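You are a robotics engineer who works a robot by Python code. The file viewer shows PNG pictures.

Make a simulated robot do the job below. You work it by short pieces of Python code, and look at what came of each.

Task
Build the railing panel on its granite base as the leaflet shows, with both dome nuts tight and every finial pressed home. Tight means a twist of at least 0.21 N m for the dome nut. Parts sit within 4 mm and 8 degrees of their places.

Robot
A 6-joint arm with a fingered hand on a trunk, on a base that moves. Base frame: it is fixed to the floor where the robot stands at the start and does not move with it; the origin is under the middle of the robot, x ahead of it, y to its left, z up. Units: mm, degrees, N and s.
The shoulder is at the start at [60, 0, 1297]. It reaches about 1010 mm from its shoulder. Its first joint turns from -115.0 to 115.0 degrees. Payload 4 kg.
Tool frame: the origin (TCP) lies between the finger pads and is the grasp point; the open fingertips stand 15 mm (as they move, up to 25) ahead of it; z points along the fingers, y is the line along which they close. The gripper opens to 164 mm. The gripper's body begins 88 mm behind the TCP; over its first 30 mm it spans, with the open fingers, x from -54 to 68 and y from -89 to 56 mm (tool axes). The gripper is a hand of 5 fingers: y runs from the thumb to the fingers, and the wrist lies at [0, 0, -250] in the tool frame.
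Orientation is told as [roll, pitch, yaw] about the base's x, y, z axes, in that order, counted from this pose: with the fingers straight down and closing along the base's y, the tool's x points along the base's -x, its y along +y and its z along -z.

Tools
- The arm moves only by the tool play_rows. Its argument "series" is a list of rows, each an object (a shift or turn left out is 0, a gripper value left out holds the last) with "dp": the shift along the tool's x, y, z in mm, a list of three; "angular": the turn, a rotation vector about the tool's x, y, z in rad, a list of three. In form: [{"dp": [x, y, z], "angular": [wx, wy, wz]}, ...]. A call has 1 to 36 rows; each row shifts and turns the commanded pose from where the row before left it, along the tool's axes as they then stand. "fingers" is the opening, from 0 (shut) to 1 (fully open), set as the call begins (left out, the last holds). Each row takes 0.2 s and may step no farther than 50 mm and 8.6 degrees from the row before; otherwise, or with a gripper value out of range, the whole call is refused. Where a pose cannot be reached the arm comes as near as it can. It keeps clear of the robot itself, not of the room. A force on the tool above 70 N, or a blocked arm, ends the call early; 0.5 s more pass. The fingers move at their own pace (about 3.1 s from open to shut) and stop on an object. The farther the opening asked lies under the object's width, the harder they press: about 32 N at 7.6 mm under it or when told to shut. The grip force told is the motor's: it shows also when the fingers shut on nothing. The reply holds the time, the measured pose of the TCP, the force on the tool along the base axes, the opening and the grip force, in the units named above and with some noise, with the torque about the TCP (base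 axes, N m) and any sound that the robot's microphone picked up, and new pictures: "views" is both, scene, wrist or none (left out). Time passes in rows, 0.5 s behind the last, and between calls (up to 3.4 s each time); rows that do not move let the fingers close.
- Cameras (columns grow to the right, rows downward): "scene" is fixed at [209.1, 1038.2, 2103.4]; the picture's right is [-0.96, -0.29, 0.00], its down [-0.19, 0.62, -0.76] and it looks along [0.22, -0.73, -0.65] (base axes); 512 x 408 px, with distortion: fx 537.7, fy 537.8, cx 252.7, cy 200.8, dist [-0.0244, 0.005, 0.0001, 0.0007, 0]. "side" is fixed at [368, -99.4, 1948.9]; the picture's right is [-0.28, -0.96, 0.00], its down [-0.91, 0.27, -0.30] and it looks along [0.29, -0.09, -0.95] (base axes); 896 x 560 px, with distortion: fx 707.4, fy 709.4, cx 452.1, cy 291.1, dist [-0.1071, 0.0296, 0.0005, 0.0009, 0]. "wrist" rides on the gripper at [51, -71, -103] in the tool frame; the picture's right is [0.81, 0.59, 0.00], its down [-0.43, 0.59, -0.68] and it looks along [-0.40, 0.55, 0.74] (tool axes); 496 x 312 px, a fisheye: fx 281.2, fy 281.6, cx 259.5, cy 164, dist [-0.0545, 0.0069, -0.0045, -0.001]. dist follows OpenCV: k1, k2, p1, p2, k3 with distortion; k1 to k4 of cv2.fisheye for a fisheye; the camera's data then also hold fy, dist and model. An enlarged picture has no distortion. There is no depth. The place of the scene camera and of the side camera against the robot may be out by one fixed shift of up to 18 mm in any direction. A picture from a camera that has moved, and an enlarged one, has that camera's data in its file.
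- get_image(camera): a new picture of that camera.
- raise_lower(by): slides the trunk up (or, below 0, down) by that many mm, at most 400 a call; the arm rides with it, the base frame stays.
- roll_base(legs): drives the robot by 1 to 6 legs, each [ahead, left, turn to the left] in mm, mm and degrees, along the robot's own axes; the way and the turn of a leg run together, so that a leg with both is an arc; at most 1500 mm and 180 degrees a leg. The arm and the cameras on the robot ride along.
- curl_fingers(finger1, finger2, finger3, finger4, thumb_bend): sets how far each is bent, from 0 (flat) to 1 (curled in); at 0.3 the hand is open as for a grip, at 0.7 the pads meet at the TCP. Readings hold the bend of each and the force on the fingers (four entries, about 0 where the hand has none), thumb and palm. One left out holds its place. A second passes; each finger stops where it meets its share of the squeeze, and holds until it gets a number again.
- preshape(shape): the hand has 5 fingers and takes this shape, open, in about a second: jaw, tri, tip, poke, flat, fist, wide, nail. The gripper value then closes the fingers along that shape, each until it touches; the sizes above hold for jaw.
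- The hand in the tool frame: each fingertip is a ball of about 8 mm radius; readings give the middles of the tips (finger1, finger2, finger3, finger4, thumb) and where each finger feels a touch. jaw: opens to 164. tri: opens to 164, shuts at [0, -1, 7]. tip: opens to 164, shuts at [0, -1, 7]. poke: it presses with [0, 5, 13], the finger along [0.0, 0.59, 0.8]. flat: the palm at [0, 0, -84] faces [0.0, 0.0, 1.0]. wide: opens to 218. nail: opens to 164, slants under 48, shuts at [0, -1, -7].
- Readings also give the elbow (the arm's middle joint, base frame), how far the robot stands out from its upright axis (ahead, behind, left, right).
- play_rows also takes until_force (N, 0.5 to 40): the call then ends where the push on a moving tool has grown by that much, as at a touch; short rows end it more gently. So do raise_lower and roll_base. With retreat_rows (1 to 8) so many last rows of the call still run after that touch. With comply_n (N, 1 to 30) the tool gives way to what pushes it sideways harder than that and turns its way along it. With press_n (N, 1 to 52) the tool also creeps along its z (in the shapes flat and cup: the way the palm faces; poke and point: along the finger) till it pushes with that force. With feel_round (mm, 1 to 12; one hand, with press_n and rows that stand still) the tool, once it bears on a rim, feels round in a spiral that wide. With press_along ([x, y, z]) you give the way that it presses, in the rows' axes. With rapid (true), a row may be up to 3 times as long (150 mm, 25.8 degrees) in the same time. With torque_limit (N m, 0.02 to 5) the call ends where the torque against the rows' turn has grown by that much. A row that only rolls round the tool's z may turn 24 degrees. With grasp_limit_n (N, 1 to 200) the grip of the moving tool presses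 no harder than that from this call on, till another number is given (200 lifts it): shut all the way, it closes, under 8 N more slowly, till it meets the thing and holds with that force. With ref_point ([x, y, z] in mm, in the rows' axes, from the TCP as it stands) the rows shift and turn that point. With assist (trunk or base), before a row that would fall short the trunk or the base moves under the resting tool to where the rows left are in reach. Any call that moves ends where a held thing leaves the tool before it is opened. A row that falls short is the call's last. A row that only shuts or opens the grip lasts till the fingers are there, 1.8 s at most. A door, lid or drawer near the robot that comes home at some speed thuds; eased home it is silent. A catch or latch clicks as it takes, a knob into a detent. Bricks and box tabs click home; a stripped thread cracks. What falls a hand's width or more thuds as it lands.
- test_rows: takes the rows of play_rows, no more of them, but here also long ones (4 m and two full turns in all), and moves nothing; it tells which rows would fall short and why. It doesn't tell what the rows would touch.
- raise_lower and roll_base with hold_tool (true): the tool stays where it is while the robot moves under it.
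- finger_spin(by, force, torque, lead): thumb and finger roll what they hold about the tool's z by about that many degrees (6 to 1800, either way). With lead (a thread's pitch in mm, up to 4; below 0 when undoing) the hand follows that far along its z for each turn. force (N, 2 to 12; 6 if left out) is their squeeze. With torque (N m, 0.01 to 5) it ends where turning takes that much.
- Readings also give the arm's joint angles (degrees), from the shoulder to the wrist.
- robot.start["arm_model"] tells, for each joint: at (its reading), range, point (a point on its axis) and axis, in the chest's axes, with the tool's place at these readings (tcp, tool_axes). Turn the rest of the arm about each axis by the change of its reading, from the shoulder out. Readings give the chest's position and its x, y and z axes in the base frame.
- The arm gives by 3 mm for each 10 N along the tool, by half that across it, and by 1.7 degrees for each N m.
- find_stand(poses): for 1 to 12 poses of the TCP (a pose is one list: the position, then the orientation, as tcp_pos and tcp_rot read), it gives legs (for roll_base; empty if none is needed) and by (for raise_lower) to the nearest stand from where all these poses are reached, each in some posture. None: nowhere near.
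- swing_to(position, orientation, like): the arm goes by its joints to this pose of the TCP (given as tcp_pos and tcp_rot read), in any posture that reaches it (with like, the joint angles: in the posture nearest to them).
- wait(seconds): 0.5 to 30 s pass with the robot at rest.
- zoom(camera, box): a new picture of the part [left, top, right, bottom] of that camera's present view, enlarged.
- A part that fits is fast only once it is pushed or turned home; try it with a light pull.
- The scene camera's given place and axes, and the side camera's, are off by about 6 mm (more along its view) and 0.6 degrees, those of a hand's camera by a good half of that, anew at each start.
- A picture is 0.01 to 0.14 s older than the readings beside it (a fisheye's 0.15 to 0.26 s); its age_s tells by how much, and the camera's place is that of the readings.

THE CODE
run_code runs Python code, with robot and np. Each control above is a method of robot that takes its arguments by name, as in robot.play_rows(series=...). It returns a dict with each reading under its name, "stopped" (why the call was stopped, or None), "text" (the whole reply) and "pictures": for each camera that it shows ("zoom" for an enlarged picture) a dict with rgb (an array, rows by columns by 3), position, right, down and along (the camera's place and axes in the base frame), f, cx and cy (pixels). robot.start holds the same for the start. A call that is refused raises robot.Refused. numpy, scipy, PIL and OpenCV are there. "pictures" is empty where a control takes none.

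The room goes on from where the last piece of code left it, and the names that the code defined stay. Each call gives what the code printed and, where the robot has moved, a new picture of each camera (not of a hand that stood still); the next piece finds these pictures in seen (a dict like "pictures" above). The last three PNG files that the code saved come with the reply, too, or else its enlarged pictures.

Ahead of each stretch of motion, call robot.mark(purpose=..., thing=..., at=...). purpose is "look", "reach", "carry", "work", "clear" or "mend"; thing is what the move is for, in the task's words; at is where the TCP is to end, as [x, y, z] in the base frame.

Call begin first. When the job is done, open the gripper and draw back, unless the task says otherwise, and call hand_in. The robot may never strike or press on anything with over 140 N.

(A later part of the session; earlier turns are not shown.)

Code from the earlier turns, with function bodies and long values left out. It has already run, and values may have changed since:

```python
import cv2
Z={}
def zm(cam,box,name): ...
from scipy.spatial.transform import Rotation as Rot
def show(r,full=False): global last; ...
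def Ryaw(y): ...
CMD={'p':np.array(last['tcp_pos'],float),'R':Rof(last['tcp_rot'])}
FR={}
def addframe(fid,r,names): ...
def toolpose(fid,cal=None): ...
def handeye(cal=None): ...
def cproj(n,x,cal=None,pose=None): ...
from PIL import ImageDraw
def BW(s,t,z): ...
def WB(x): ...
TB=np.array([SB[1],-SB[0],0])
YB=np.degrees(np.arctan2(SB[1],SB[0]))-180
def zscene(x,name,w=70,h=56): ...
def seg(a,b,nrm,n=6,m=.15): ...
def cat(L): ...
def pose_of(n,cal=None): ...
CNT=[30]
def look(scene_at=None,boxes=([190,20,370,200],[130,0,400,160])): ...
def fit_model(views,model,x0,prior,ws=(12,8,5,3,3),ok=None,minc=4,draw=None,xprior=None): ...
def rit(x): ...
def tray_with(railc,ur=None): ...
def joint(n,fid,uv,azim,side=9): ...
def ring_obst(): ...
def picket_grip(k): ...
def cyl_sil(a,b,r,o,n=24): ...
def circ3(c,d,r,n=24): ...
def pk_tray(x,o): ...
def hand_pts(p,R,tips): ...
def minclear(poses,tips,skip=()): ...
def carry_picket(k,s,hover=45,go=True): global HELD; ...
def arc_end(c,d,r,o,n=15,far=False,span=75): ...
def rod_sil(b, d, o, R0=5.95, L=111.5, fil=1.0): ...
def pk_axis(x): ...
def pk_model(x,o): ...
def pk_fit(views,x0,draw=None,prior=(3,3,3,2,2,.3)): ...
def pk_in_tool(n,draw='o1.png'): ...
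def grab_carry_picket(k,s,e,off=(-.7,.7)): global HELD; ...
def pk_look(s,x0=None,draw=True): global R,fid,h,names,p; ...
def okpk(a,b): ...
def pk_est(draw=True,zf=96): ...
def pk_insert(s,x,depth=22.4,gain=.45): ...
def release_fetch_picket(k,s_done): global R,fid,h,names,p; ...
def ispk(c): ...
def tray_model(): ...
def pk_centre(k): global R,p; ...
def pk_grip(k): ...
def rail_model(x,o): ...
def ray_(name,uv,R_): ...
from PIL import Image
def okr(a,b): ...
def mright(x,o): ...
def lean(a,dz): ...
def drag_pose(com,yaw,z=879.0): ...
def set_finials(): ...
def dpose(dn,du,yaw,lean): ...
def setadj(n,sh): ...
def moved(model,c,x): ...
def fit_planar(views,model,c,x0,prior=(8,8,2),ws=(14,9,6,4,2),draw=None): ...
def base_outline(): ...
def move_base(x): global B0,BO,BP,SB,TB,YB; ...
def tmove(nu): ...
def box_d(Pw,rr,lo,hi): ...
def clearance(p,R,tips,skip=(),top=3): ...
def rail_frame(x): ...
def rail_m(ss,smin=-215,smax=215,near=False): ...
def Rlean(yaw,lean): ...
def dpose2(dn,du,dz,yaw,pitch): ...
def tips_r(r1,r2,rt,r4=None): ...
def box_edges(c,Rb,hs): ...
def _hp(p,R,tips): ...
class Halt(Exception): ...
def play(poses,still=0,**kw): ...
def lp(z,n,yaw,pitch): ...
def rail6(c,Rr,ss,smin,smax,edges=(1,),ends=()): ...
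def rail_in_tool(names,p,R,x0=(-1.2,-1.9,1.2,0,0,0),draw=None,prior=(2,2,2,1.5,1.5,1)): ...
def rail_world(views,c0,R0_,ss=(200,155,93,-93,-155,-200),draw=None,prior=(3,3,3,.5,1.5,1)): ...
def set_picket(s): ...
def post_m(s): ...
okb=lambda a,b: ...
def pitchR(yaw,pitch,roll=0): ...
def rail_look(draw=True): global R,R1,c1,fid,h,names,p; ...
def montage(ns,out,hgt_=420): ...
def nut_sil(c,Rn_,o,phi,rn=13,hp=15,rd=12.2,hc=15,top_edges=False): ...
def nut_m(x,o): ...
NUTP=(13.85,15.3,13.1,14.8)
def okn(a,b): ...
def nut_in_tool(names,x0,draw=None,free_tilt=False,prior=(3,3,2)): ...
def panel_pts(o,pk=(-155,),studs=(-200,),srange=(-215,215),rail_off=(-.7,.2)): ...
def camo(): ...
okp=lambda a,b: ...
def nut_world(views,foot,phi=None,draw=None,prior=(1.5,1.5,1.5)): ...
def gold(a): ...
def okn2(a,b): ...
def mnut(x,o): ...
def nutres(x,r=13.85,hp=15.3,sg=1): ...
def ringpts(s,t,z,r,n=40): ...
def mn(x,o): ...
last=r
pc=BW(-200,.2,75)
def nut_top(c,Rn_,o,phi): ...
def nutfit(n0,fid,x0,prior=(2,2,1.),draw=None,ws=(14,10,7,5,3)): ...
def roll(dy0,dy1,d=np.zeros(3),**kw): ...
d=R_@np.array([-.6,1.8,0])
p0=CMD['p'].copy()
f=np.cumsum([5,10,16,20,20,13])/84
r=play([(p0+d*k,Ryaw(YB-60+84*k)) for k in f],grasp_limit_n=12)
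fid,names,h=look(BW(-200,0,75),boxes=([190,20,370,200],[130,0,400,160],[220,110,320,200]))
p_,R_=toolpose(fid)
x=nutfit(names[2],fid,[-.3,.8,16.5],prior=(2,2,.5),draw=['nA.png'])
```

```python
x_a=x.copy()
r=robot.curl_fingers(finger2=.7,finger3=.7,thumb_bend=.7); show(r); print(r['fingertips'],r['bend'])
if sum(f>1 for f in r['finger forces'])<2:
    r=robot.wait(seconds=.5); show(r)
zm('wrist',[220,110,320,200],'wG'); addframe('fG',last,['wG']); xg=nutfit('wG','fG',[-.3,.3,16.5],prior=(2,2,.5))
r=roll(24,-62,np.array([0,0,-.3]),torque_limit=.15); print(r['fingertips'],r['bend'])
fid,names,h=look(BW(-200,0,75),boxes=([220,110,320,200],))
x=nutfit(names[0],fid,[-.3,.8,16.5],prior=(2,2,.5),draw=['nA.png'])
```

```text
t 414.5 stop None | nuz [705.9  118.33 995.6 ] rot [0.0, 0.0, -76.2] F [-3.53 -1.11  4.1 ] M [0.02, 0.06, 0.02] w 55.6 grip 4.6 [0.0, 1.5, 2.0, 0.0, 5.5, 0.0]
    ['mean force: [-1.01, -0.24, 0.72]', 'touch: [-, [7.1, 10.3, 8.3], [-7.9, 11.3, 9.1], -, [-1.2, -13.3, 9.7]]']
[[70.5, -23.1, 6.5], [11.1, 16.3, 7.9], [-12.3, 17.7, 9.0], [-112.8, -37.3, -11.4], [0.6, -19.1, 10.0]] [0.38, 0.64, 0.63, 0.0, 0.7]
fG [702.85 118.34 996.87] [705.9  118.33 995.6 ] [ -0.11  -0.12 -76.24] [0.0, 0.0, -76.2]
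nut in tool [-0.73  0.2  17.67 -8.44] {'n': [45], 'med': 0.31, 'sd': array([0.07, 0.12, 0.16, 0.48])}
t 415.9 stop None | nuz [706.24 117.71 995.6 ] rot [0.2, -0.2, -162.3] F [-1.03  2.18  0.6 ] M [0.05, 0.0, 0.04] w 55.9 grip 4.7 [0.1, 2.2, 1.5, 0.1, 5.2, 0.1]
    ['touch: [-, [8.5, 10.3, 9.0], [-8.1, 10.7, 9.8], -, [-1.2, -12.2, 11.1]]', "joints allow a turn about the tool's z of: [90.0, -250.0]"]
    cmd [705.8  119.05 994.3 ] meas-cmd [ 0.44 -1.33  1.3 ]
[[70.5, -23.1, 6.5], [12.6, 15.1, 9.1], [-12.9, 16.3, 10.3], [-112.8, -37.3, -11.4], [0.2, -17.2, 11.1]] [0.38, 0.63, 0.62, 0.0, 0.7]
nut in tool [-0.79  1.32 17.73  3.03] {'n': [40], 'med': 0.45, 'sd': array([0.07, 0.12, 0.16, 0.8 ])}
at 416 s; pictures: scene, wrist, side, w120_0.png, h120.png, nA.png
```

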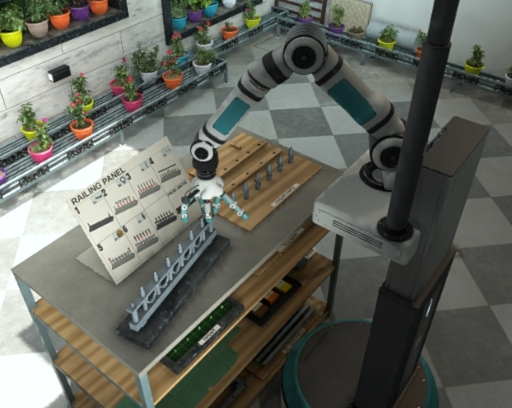

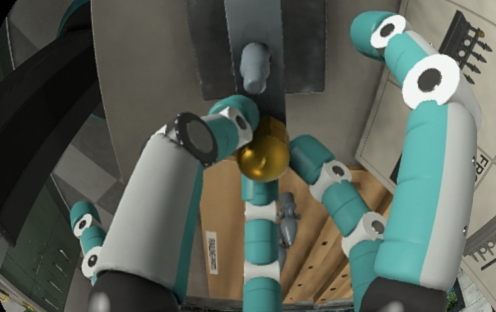

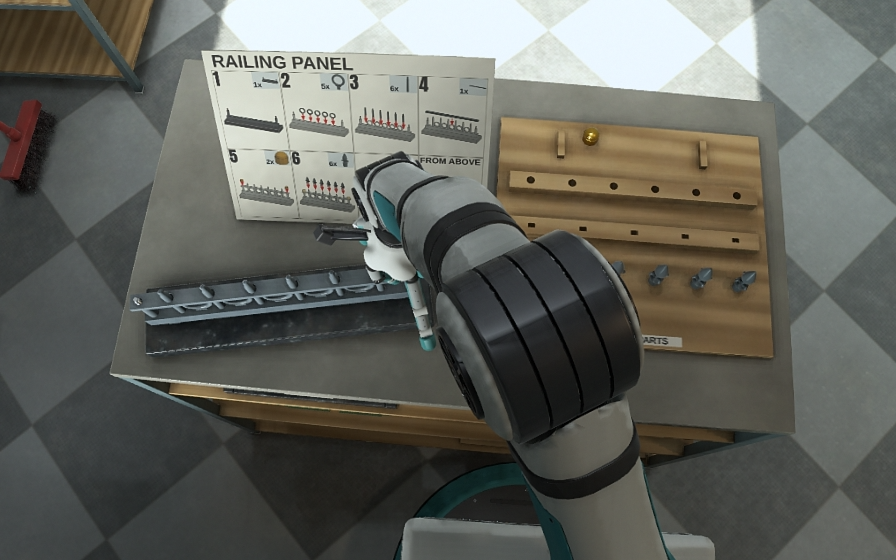

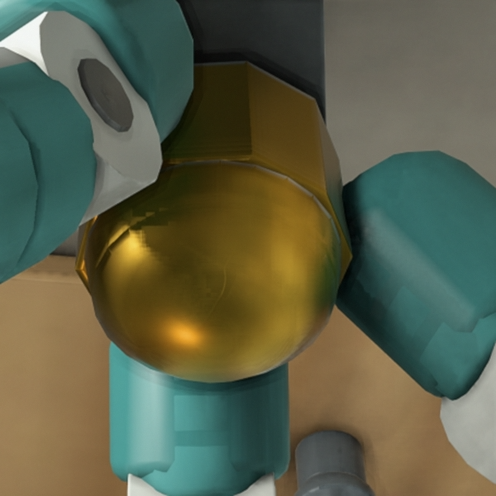

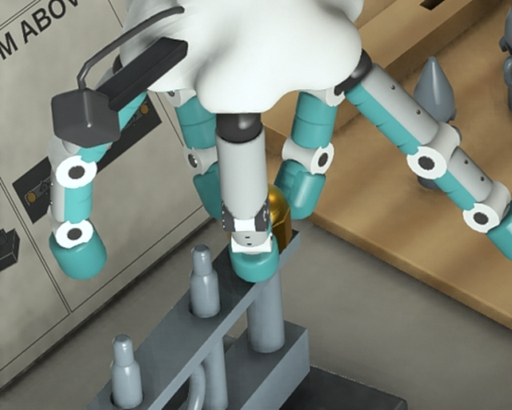

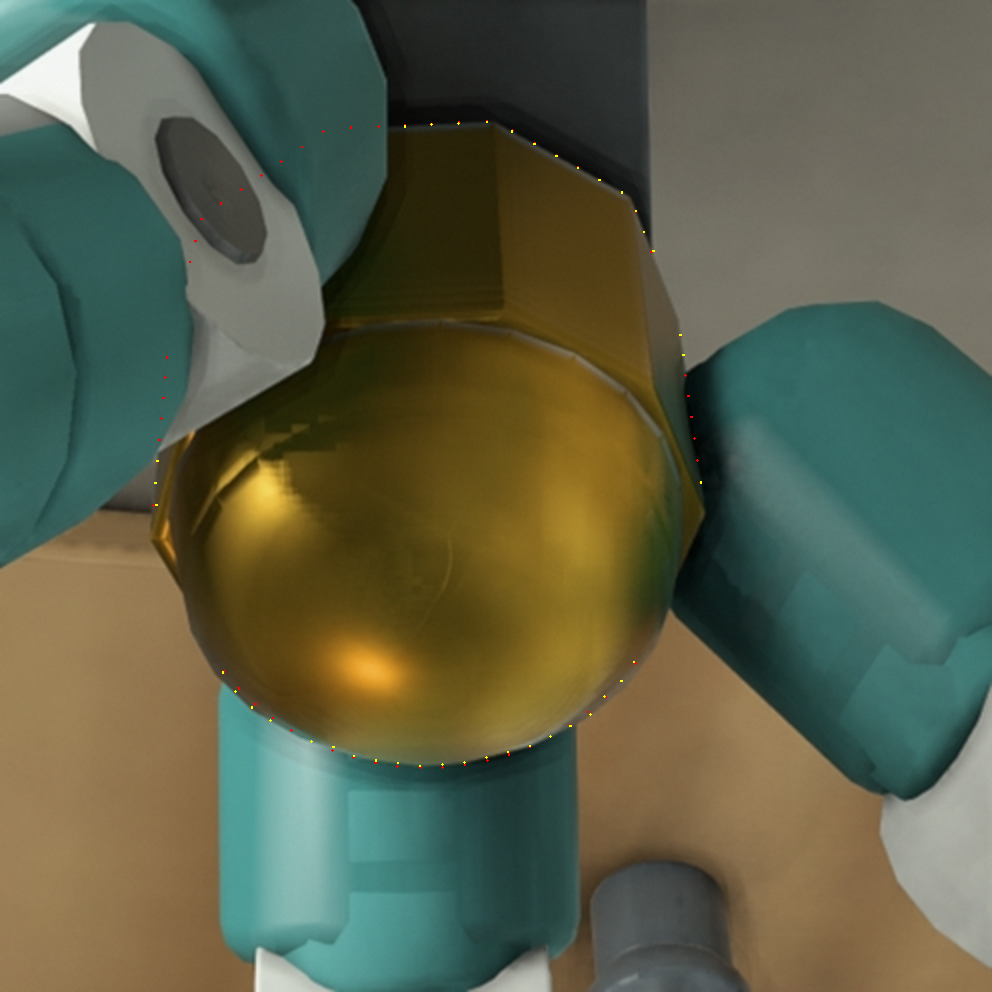

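```python
def unwrap(n0,fid,x,r0=11.5,r1=14.5):
    p_,R_=toolpose(fid); Rn_=R_@np.diag([1,-1,-1.]); c=p_+R_@x[:3]; o=pose_of(n0)[0]; ol=Rn_.T@(o-c); az0=np.degrees(np.arctan2(ol[1],ol[0]))
    A=np.radians(np.arange(-30,141,.2)); Rr=np.arange(r0,r1,.0125)
    P=np.stack([np.outer(Rr,np.cos(A)),np.outer(Rr,np.sin(A)),np.full((len(Rr),len(A)),15.3)],-1)
    uv=cproj(n0,c+P@Rn_.T)[0]; I=cv2.remap(np.asarray(Z[n0]['rgb']).astype(np.float32),uv[...,0].astype(np.float32),uv[...,1].astype(np.float32),cv2.INTER_CUBIC)
    im=Image.fromarray(np.clip(255*(np.clip(I,0,255)/255)**.7,0,255).astype(np.uint8)); d=ImageDraw.Draw(im)
    for a in range(-30,141,10): d.line([((a+30)*5,0),((a+30)*5,8)],fill='white'); d.text(((a+30)*5+2,8),str(a),fill='white')
    return im
ims=[unwrap('w118_2','f118',np.array([-1.16,2.93,16.95])),unwrap('w119_2','f119',x_a),unwrap(names[0],fid,x)]
M=Image.new('RGB',(ims[0].width,sum(i.height+4 for i in ims))); y=0
for i in ims: M.paste(i,(0,y)); y+=i.height+4
M=M.resize((int(M.width*1.5),int(M.height*1.5))); M.save('uw.png')
```

```text
at 416 s; pictures: uw.png
```

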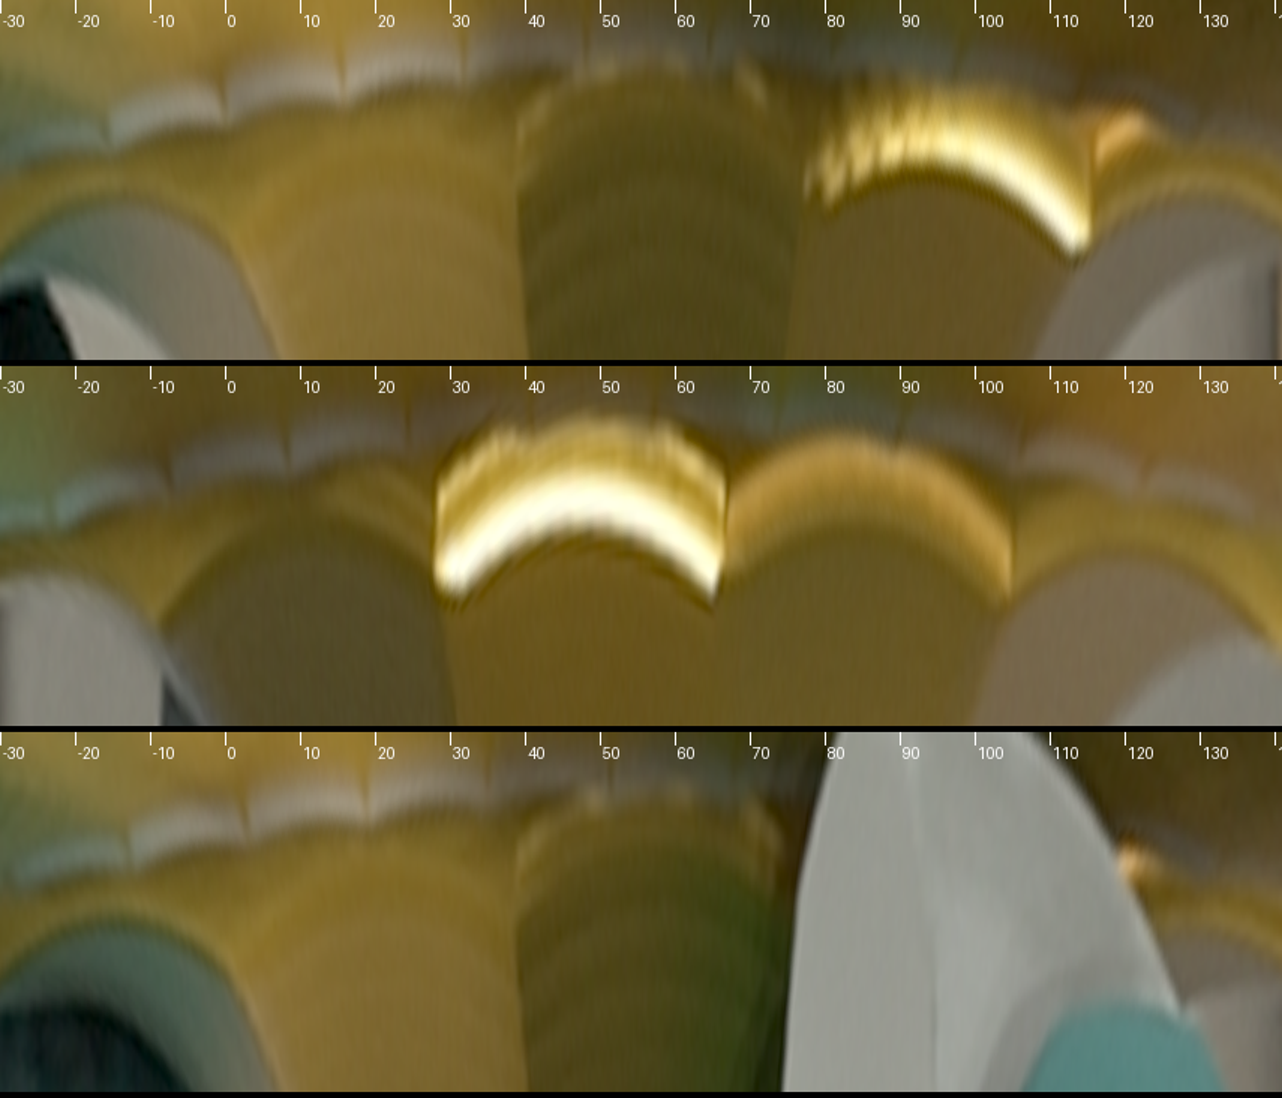

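```python
import io,contextlib
def quiet(f,*a,**k):
    with contextlib.redirect_stdout(io.StringIO()): return f(*a,**k)
def nutlook(x0):
    CNT[0]+=1; k=CNT[0]; zm('wrist',[220,110,320,200],f'w{k}_0'); quiet(addframe,f'f{k}',last,[f'w{k}_0']); x=quiet(nutfit,f'w{k}_0',f'f{k}',x0,prior=(2,2,.7)); return x,k
STK=[]
def stroke(a,b,x0=(-.6,.8,17.7),tq=.15,dz=0,sq=(.7,.69)):
    r=robot.curl_fingers(finger2=.617,finger3=.617,thumb_bend=.617); quiet(show,r)
    assert 68<np.hypot(*r['fingertips'][0][:2])<80 and max(r['finger forces'])<.8, r['text']
    now=(last['tcp_rot'][2]-YB+180)%360-180; CMD['R']=Ryaw(YB+(b if abs(now-b)<1.5 else now))
    r=quiet(roll,b if abs(now-b)<1.5 else now,a,np.array([0,0,dz]))
    xa,ka=nutlook(x0)
    r=robot.curl_fingers(finger2=sq[0],finger3=sq[0],thumb_bend=sq[1]); quiet(show,r); g=r['finger forces']; F0=r['wrist_force']
    r=quiet(roll,a,b,torque_limit=tq)
    xb,kb=nutlook(x0)
    lag=(xb[3]-xa[3]+8)%36-8
    STK.append((xa,ka,xb,kb))
    print('t',r['time_s'],'stop',r['stopped'],'yaw',round((r['tcp_rot'][2]-YB+180)%360-180,1),'lag',round(lag,1),'Mz',r['moment'][2],'F0',F0,'F',r['wrist_force'],'grip',g[1:5],r['finger forces'][1:5],'nut',xa[:3],xb[:3],'z',r['tcp_pos'][2])
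    return r,lag
for k in range(3):
    r,lag=stroke(25,-63)
    if r['stopped'] or r['moment'][2]>.09 or lag>18: break
```

```text
t 421.2 stop None yaw -62.0 lag 1.5 Mz 0.0 F0 [-2.2, -0.6, 4.3] F [-2.8, 6.0, -0.3] grip [1.4, 1.7, 0.0, 5.6] [3.2, 2.6, 0.0, 11.7] nut [-1.11  0.01 16.76] [-0.82  3.93 17.76] z 992.9
t 426.7 stop None yaw -62.2 lag 2.0 Mz 0.02 F0 [-2.2, -1.0, 4.1] F [0.2, 3.7, 2.5] grip [1.8, 1.7, 0.1, 5.6] [2.8, 2.0, 0.0, 6.6] nut [-0.84  0.46 17.26] [-0.35  2.13 18.84] z 996.0
t 432.0 stop None yaw -61.9 lag -6.2 Mz 0.03 F0 [-3.5, -1.0, 3.9] F [-2.0, 7.8, 1.0] grip [1.8, 1.9, 0.0, 5.9] [2.5, 2.9, 0.0, 12.8] nut [-0.63  0.23 17.48] [-1.47  3.72 17.7 ] z 994.1
at 432 s; pictures: scene, wrist, side, w124_0.png, w125_0.png, w126_0.png
```

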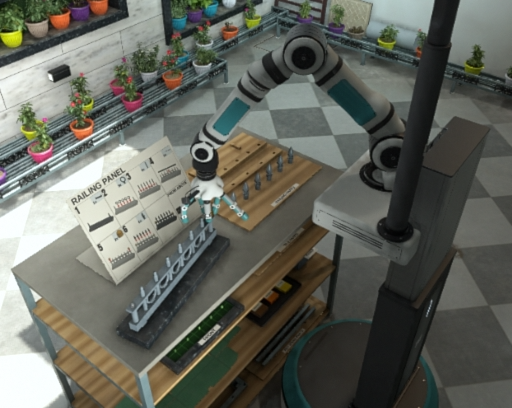

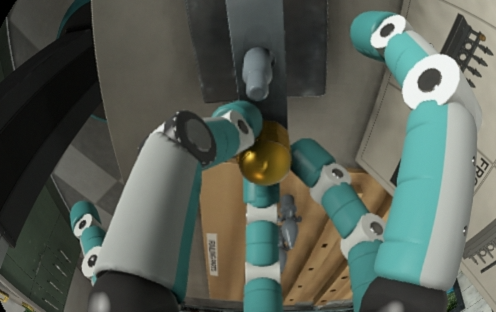

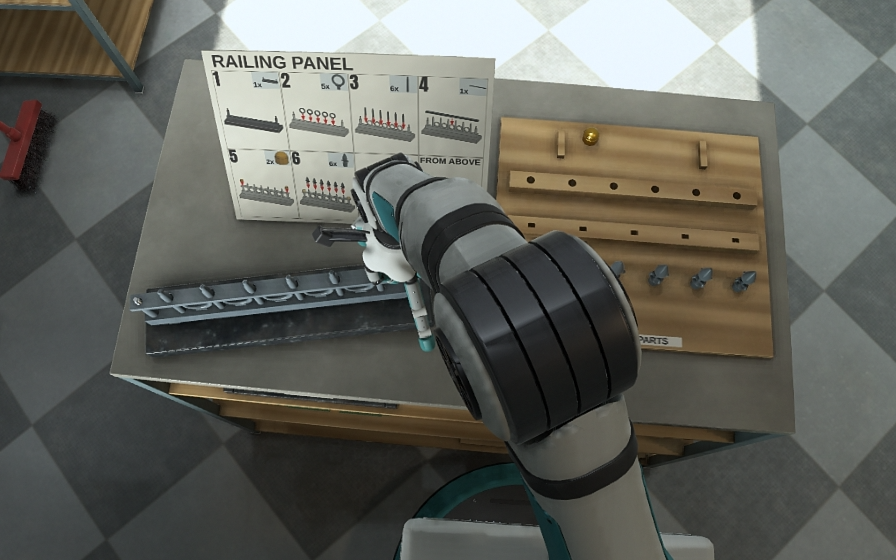

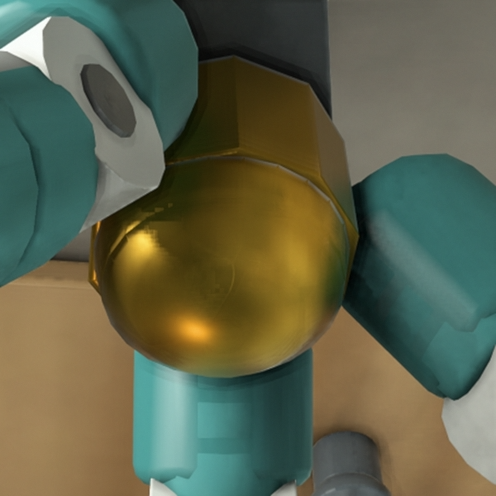

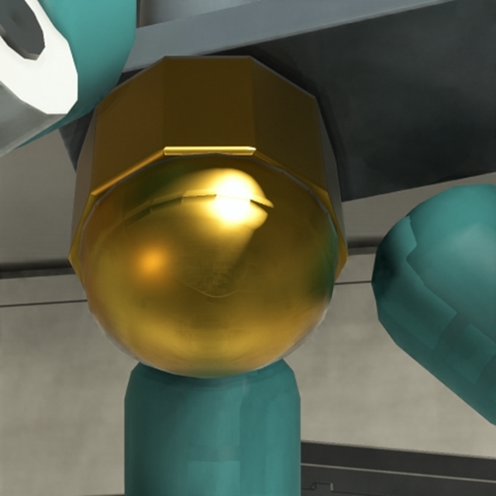

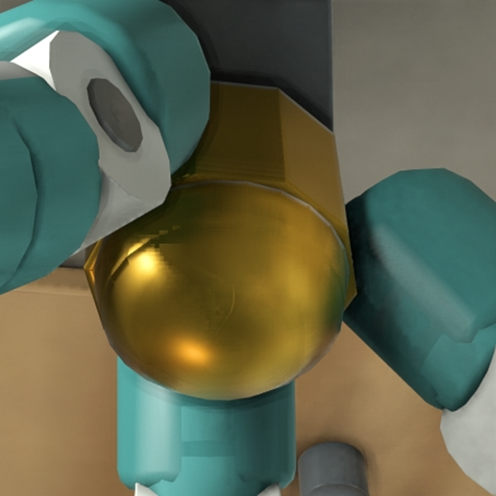

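```python
zscene(BW(-170,0,50),'hA',70,56); zscene(BW(170,0,40),'hB',70,56)
def bfit(views,draw=None):
    def m(x,o):
        P,Nn=panel_pts(o,pk=(-155,-93,-31,31,93,155),studs=(),srange=(-215,215)); Q=np.array([WB(p) for p in P]); Q[:,1]+=x[1]+np.radians(x[2])*Q[:,0]; Q[:,0]+=x[0]
        return B0M+Q@RBM.T,Nn
    return fit_model(views,m,[0,0,0],[3,3,1],ws=(10,7,4,3),ok=okp,draw=draw)
B0M=BW(0,0,0); RBM=np.array([BW(1,0,0)-B0M,BW(0,1,0)-B0M,[0,0,1.]]).T
zm('side',[115,250,275,370],'sA'); setadj('sA',(.38,.67))
print(bfit(['hA','hB'],draw=['o1.png','o2.png'])); print(bfit(['sA'],draw=['o3.png']))
print([ (round(s[0][3],1),round(s[2][3],1)) for s in STK])
```

```text
(array([-0.16,  0.46, -0.03]), {'n': [194, 114], 'med': 0.6, 'sd': array([0.08, 0.07, 0.02])})
(array([-0.13, -0.43,  0.08]), {'n': [258], 'med': 0.37, 'sd': array([0.04, 0.06, 0.03])})
[(np.float64(24.1), np.float64(25.6)), (np.float64(9.5), np.float64(-24.5)), (np.float64(-0.1), np.float64(-6.3))]
at 432 s; pictures: o1.png, o2.png, o3.png
```

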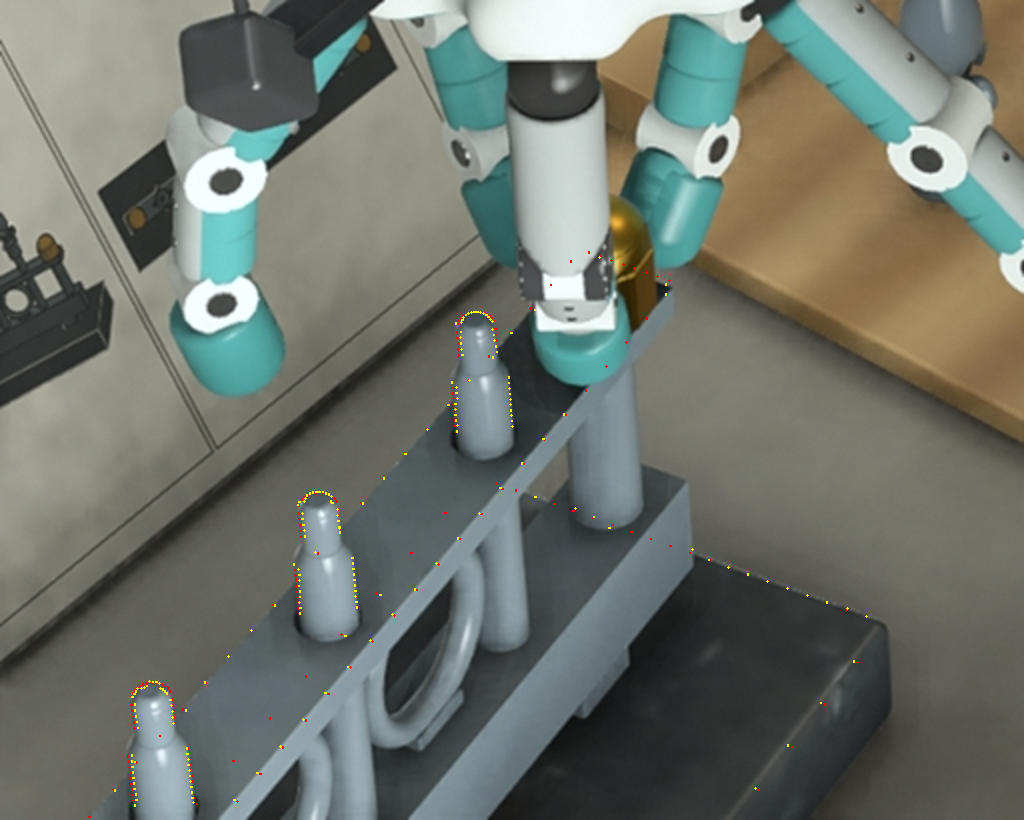

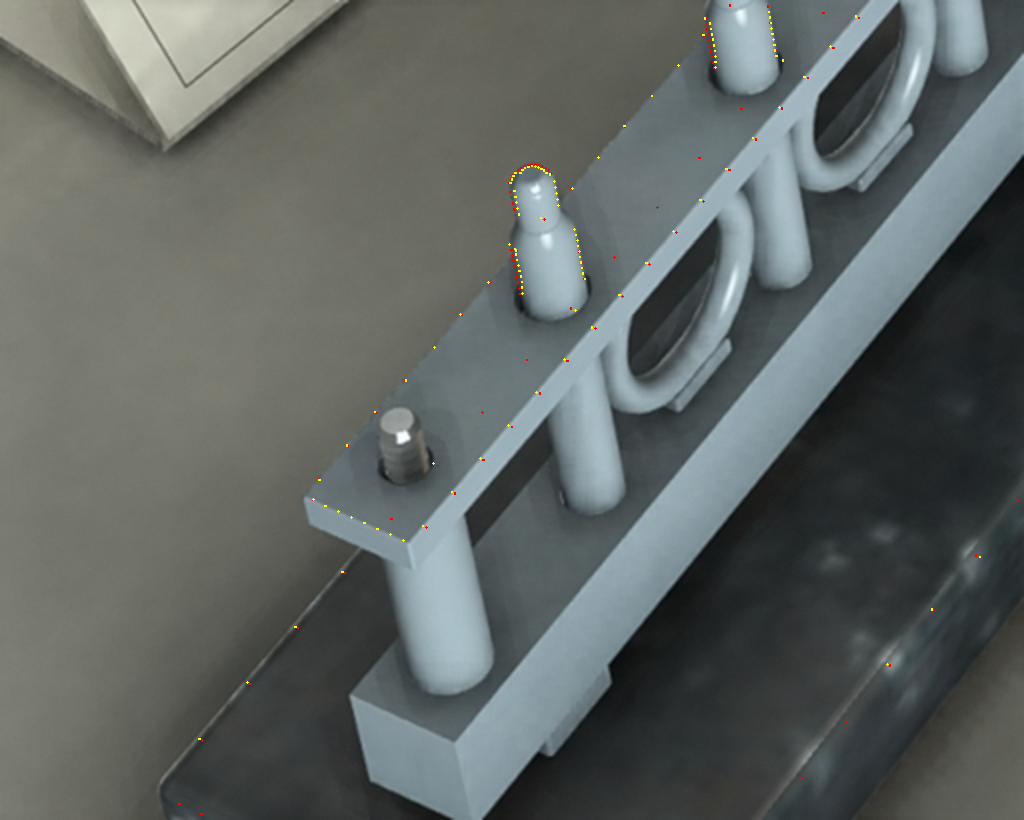

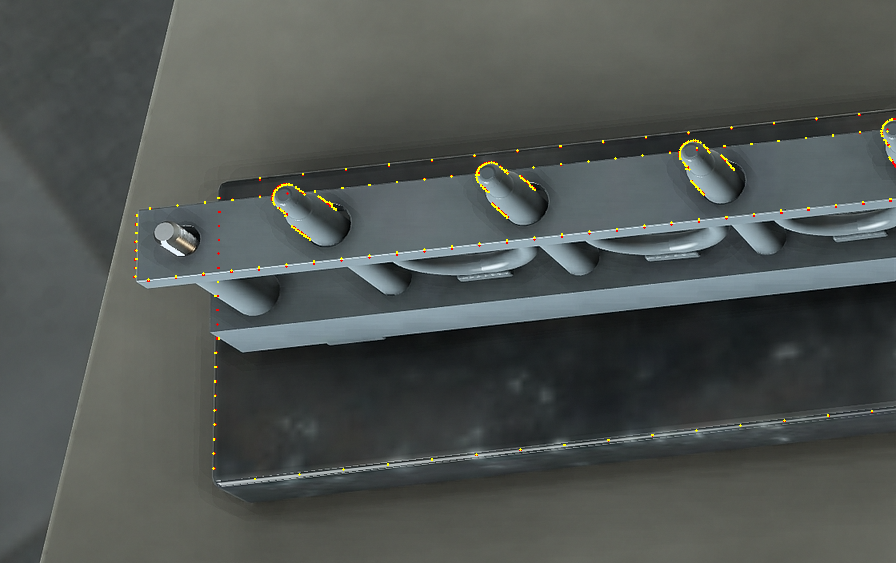

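```python
for k in range(4):
    r,lag=stroke(25,-63,sq=(.7,.668))
    if r['stopped'] or r['moment'][2]>.08 or lag>12 or np.hypot(*r['wrist_force'][:2])>7: break
```

```text
t 437.5 stop None yaw -62.3 lag -2.8 Mz 0.01 F0 [-3.7, -2.4, 2.5] F [-2.7, 2.4, -0.3] grip [2.0, 2.1, 0.0, 7.3] [2.0, 2.0, 0.0, 5.8] nut [-0.74  0.11 17.55] [-0.97  1.49 18.75] z 993.6
t 442.9 stop None yaw -61.9 lag -4.4 Mz 0.02 F0 [-5.2, -2.5, 1.1] F [-1.3, 4.1, -0.4] grip [1.7, 2.1, 0.1, 7.8] [2.3, 2.2, 0.0, 9.1] nut [-1.8  -0.   17.97] [-1.58  2.81 18.21] z 993.9
t 448.2 stop None yaw -61.9 lag -2.2 Mz 0.03 F0 [-4.3, -2.3, 1.1] F [-2.9, 6.6, 0.0] grip [2.2, 2.1, 0.0, 8.2] [2.1, 2.6, 0.0, 9.4] nut [-0.03  0.03 18.08] [-0.45  3.1  17.91] z 992.4
at 448 s; pictures: scene, wrist, side, w130_0.png, w131_0.png, w132_0.png
```

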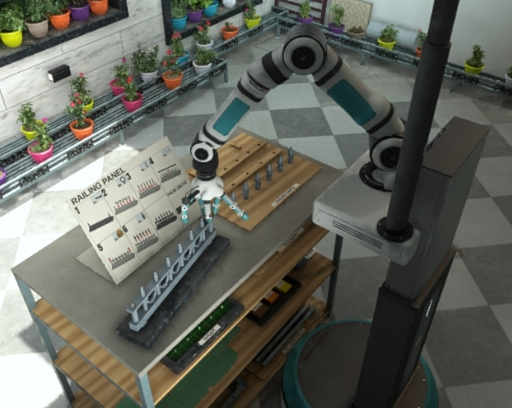

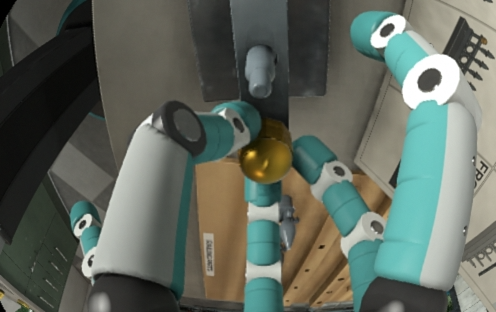

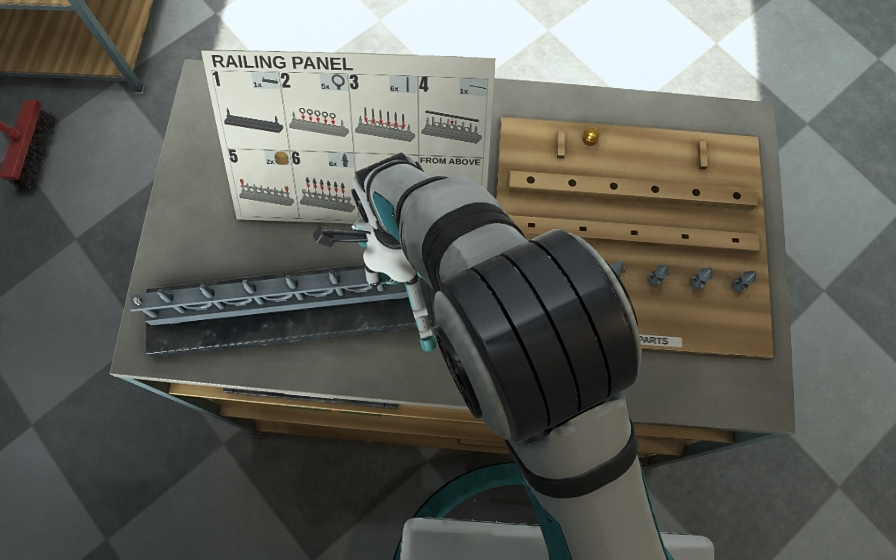

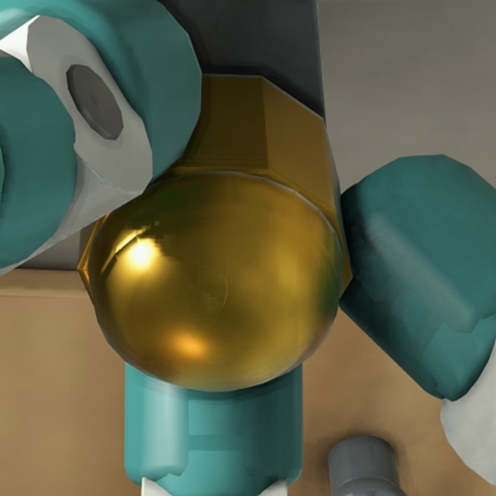

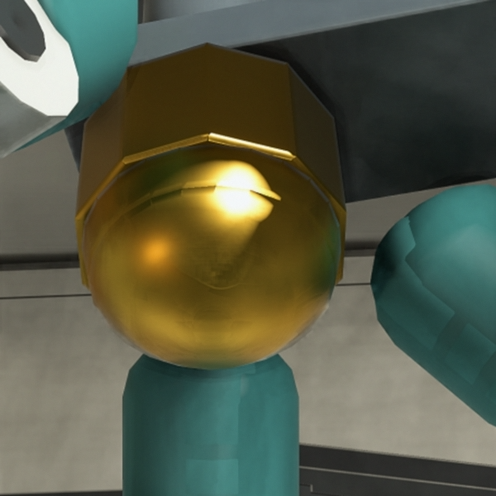

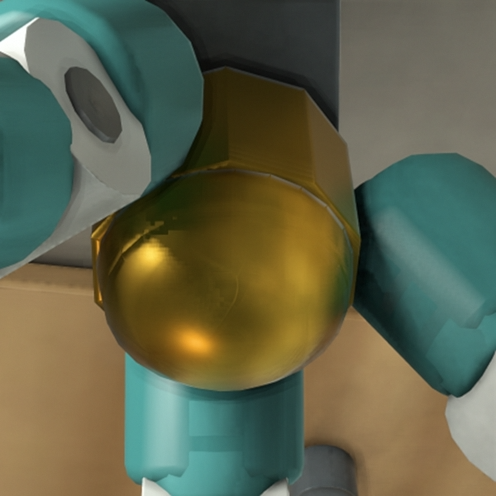

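```python
def nut_height(k,x,s0=-200,t0=.2):
    n0=f'w{k}_0' if f'w{k}_2' not in Z else f'w{k}_2'; fid=f'f{k}'; F=FR[fid]; hp,hR=handeye()
    def ps(y):
        p=F['p']+y[:3]; R=Rot.from_rotvec(np.radians([-.25,-.05,0])).as_matrix()@F['R']; return p+R@hp,R@hR
    sg=np.sign(s0); ds,dt=-.7,.2
    def m(y,o):
        A=nut_sil(BW(s0,t0,y[3]),RBM,o,y[4],*NUTP)
        L=[A,seg(BW(s0-14,-12+dt,57),BW(s0+14,-12+dt,57),-TB,20,.01),seg(BW(s0-sg*15,12+dt,57),BW(s0-sg*26,12+dt,57),TB,14,.01),seg(BW(s0-14,-12+dt,52),BW(s0+14,-12+dt,52),-TB,1,.01)]
        return cat(L)
    p_,R_=toolpose(fid); foot=WB(p_+R_@x[:3]); e=RBM.T@(R_@np.array([np.cos(np.radians(x[3])),-np.sin(np.radians(x[3])),0])); ph=np.degrees(np.arctan2(e[1],e[0]))
    best=None
    for z0 in (57,58.5,60,61.5):
        y0=np.r_[BW(s0,t0,z0)-BW(*foot)+(p_-F['p']),z0,ph]
        y,i=fit_model([(n0,ps)],m,y0,[2,2,2,2,5],ws=(8,5,3,3),minc=3); sc=sum(i['n'])/(i['med']+.3)
        if best is None or sc>best[0]: best=(sc,y,i)
    fit_model([(n0,ps)],m,best[1],[2,2,2,2,5],ws=(3,),minc=3,draw=['nh.png'])
    return best[1],best[2]
print(nut_height(119,x_a))
for s in STK: print(s[1],nut_height(s[1],s[0]))
```

```text
(array([  0.14,  -0.63,  -1.3 ,  59.23, -17.08]), {'n': [81], 'med': 0.52, 'sd': array([0.1 , 0.04, 0.18, 0.1 , 0.6 ])})
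121 (array([ -0.21,   0.21,  -0.49,  59.15, -50.17]), {'n': [78], 'med': 0.44, 'sd': array([0.09, 0.04, 0.17, 0.09, 0.48])})
123 (array([  0.33,  -1.35,  -0.08,  60.65, -35.76]), {'n': [77], 'med': 0.41, 'sd': array([0.1 , 0.04, 0.14, 0.07, 0.55])})
125 (array([ -0.07,  -1.46,  -0.75,  59.36, -26.18]), {'n': [81], 'med': 0.49, 'sd': array([0.09, 0.04, 0.16, 0.09, 0.6 ])})
127 (array([ 0.54, -0.49, -0.64, 58.69, -6.71]), {'n': [78], 'med': 0.44, 'sd': array([0.09, 0.04, 0.17, 0.1 , 0.47])})
129 (array([ -0.03,  -0.7 ,   0.12,  58.92, -27.78]), {'n': [81], 'med': 0.55, 'sd': array([0.1 , 0.04, 0.17, 0.09, 0.64])})
131 (array([  0.74,  -0.97,  -0.36,  58.2 , -45.83]), {'n': [84], 'med': 0.56, 'sd': array([0.1 , 0.04, 0.18, 0.09, 0.49])})
at 448 s; pictures: nh.png
```

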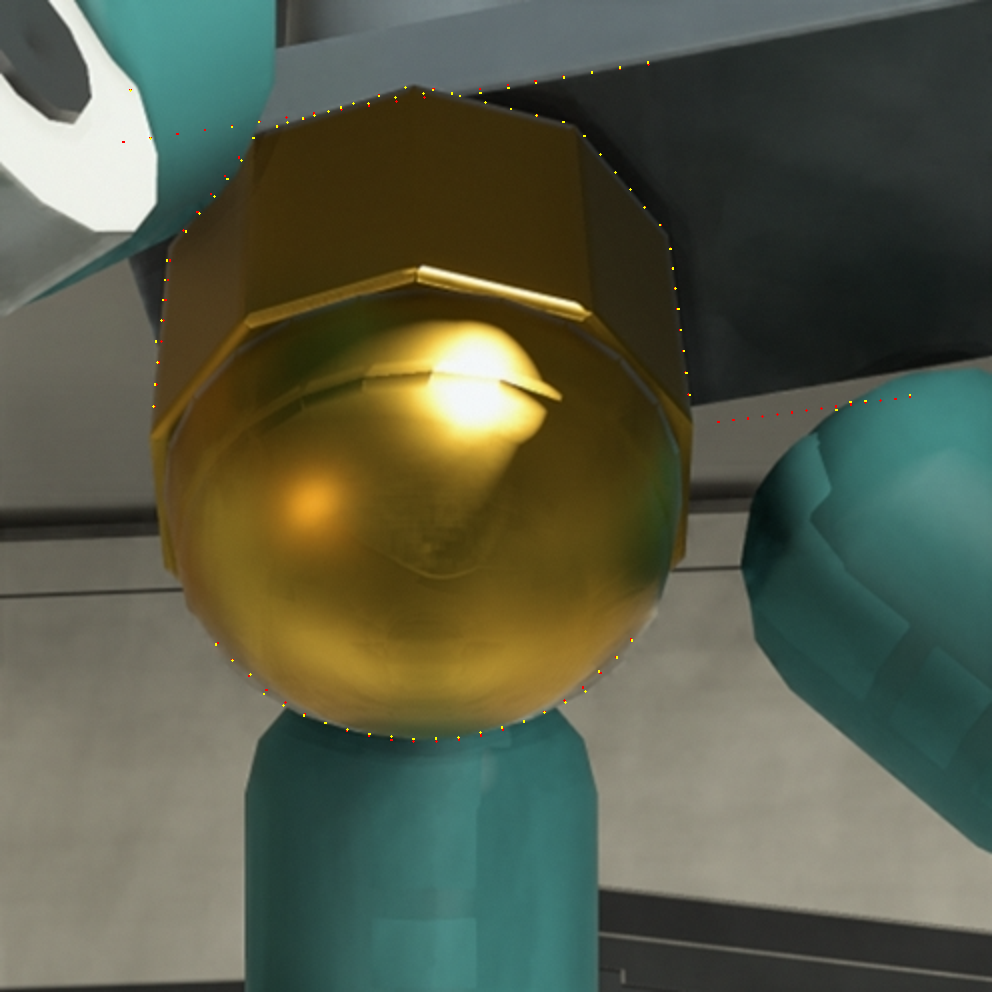

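```python
for k in range(4):
    r,lag=stroke(25,-63,sq=(.7,.66))
    if r['stopped'] or r['moment'][2]>.08 or lag>12 or np.hypot(*r['wrist_force'][:2])>8: break
```

```text
t 453.5 stop None yaw -61.7 lag -2.6 Mz 0.01 F0 [-4.4, -1.4, 0.5] F [-1.8, 5.8, -0.1] grip [2.4, 2.2, 0.0, 8.5] [1.8, 2.3, 0.0, 9.6] nut [-0.35  0.09 18.52] [-0.09  2.83 18.09] z 992.8
t 458.8 stop None yaw -61.9 lag 1.2 Mz 0.02 F0 [-3.8, -1.3, 1.3] F [2.5, 5.0, -0.4] grip [1.9, 2.2, 0.0, 8.1] [3.2, 1.7, 0.1, 6.7] nut [-2.02 -0.72 18.74] [-1.69  2.   18.8 ] z 993.7
t 464.1 stop None yaw -62.0 lag 10.8 Mz 0.03 F0 [-5.8, -2.0, 0.6] F [-1.0, 5.8, -0.3] grip [2.4, 2.3, 0.0, 10.3] [2.1, 2.7, 0.0, 10.0] nut [-0.01 -0.53 19.09] [-0.73  2.95 18.9 ] z 993.5
t 469.5 stop None yaw -62.5 lag 9.2 Mz -0.01 F0 [-3.5, -1.3, 2.0] F [-0.8, 3.4, -0.8] grip [1.7, 2.2, 0.0, 7.7] [2.8, 2.0, 0.0, 7.4] nut [-1.51 -0.82 19.21] [-1.15  1.81 19.43] z 993.1
at 469 s; pictures: scene, wrist, side, w138_0.png, w139_0.png, w140_0.png
```

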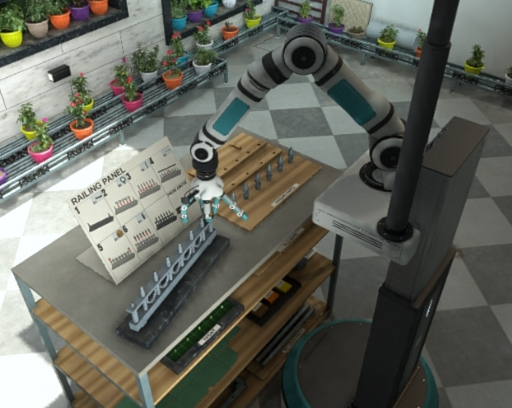

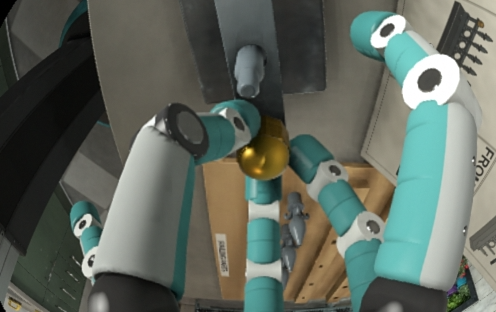

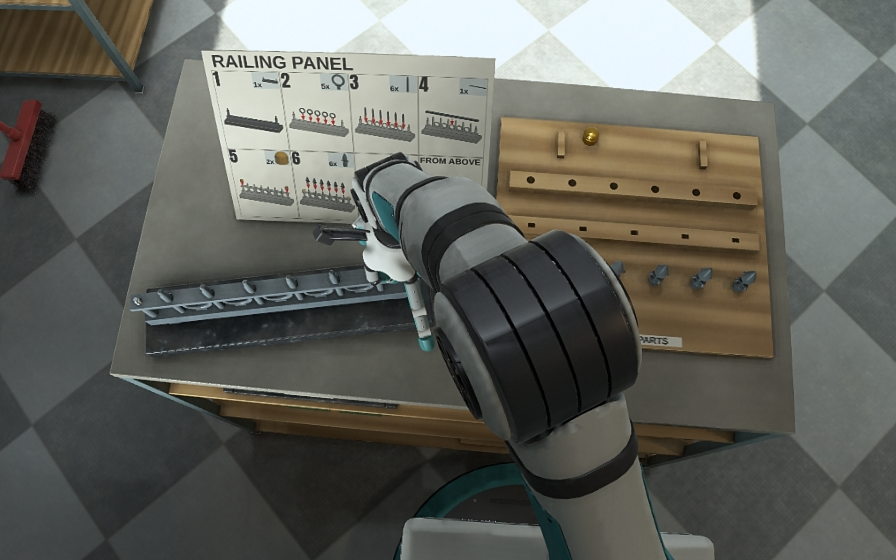

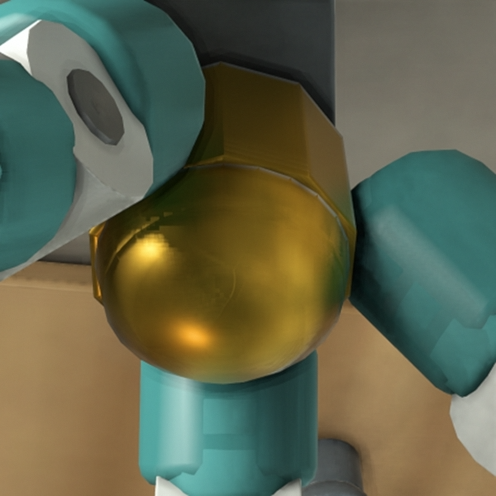

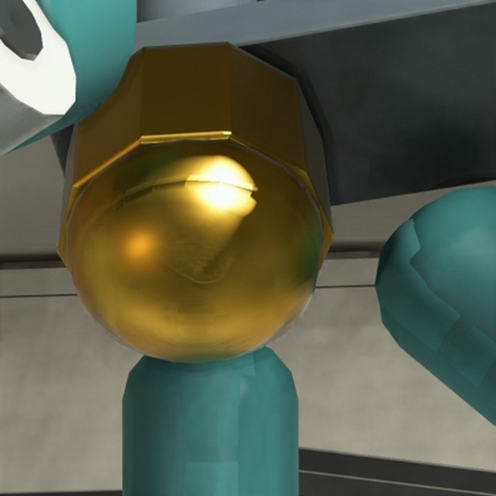

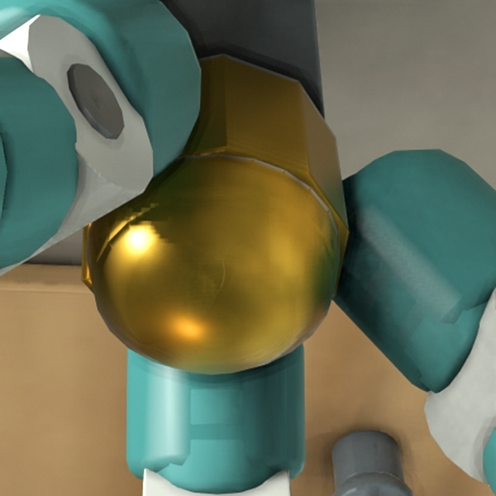

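```python
ims=[]
for s in STK[-3:]:
    ims+= [unwrap(f'w{s[1]}_0',f'f{s[1]}',s[0],11.8,14),unwrap(f'w{s[3]}_0',f'f{s[3]}',s[2],11.8,14)]
M=Image.new('RGB',(ims[0].width,sum(i.height+4 for i in ims))); y=0
for i in ims: M.paste(i,(0,y)); y+=i.height+4
M=M.resize((int(M.width*1.2),int(M.height*1.2))); M.save('uw.png')
for s in STK[-4:]: print(s[1],s[0][3]%36,s[2][3]%36,nut_height(s[1],s[0])[0])
```

```text
133 2.4806357121923677 35.86276533485632 [  1.06  -0.19   1.18  59.64 -28.71]
135 21.3965748909288 22.611495287842537 [  1.11  -0.45   1.95  59.29 -47.06]
137 7.528720686696895 18.337454812050247 [ -0.82  -1.45   0.91  58.51 -33.86]
139 3.779167606189712 13.002147275534586 [  1.01  -0.33   0.76  58.78 -30.04]
at 469 s; pictures: uw.png, nh.png
```

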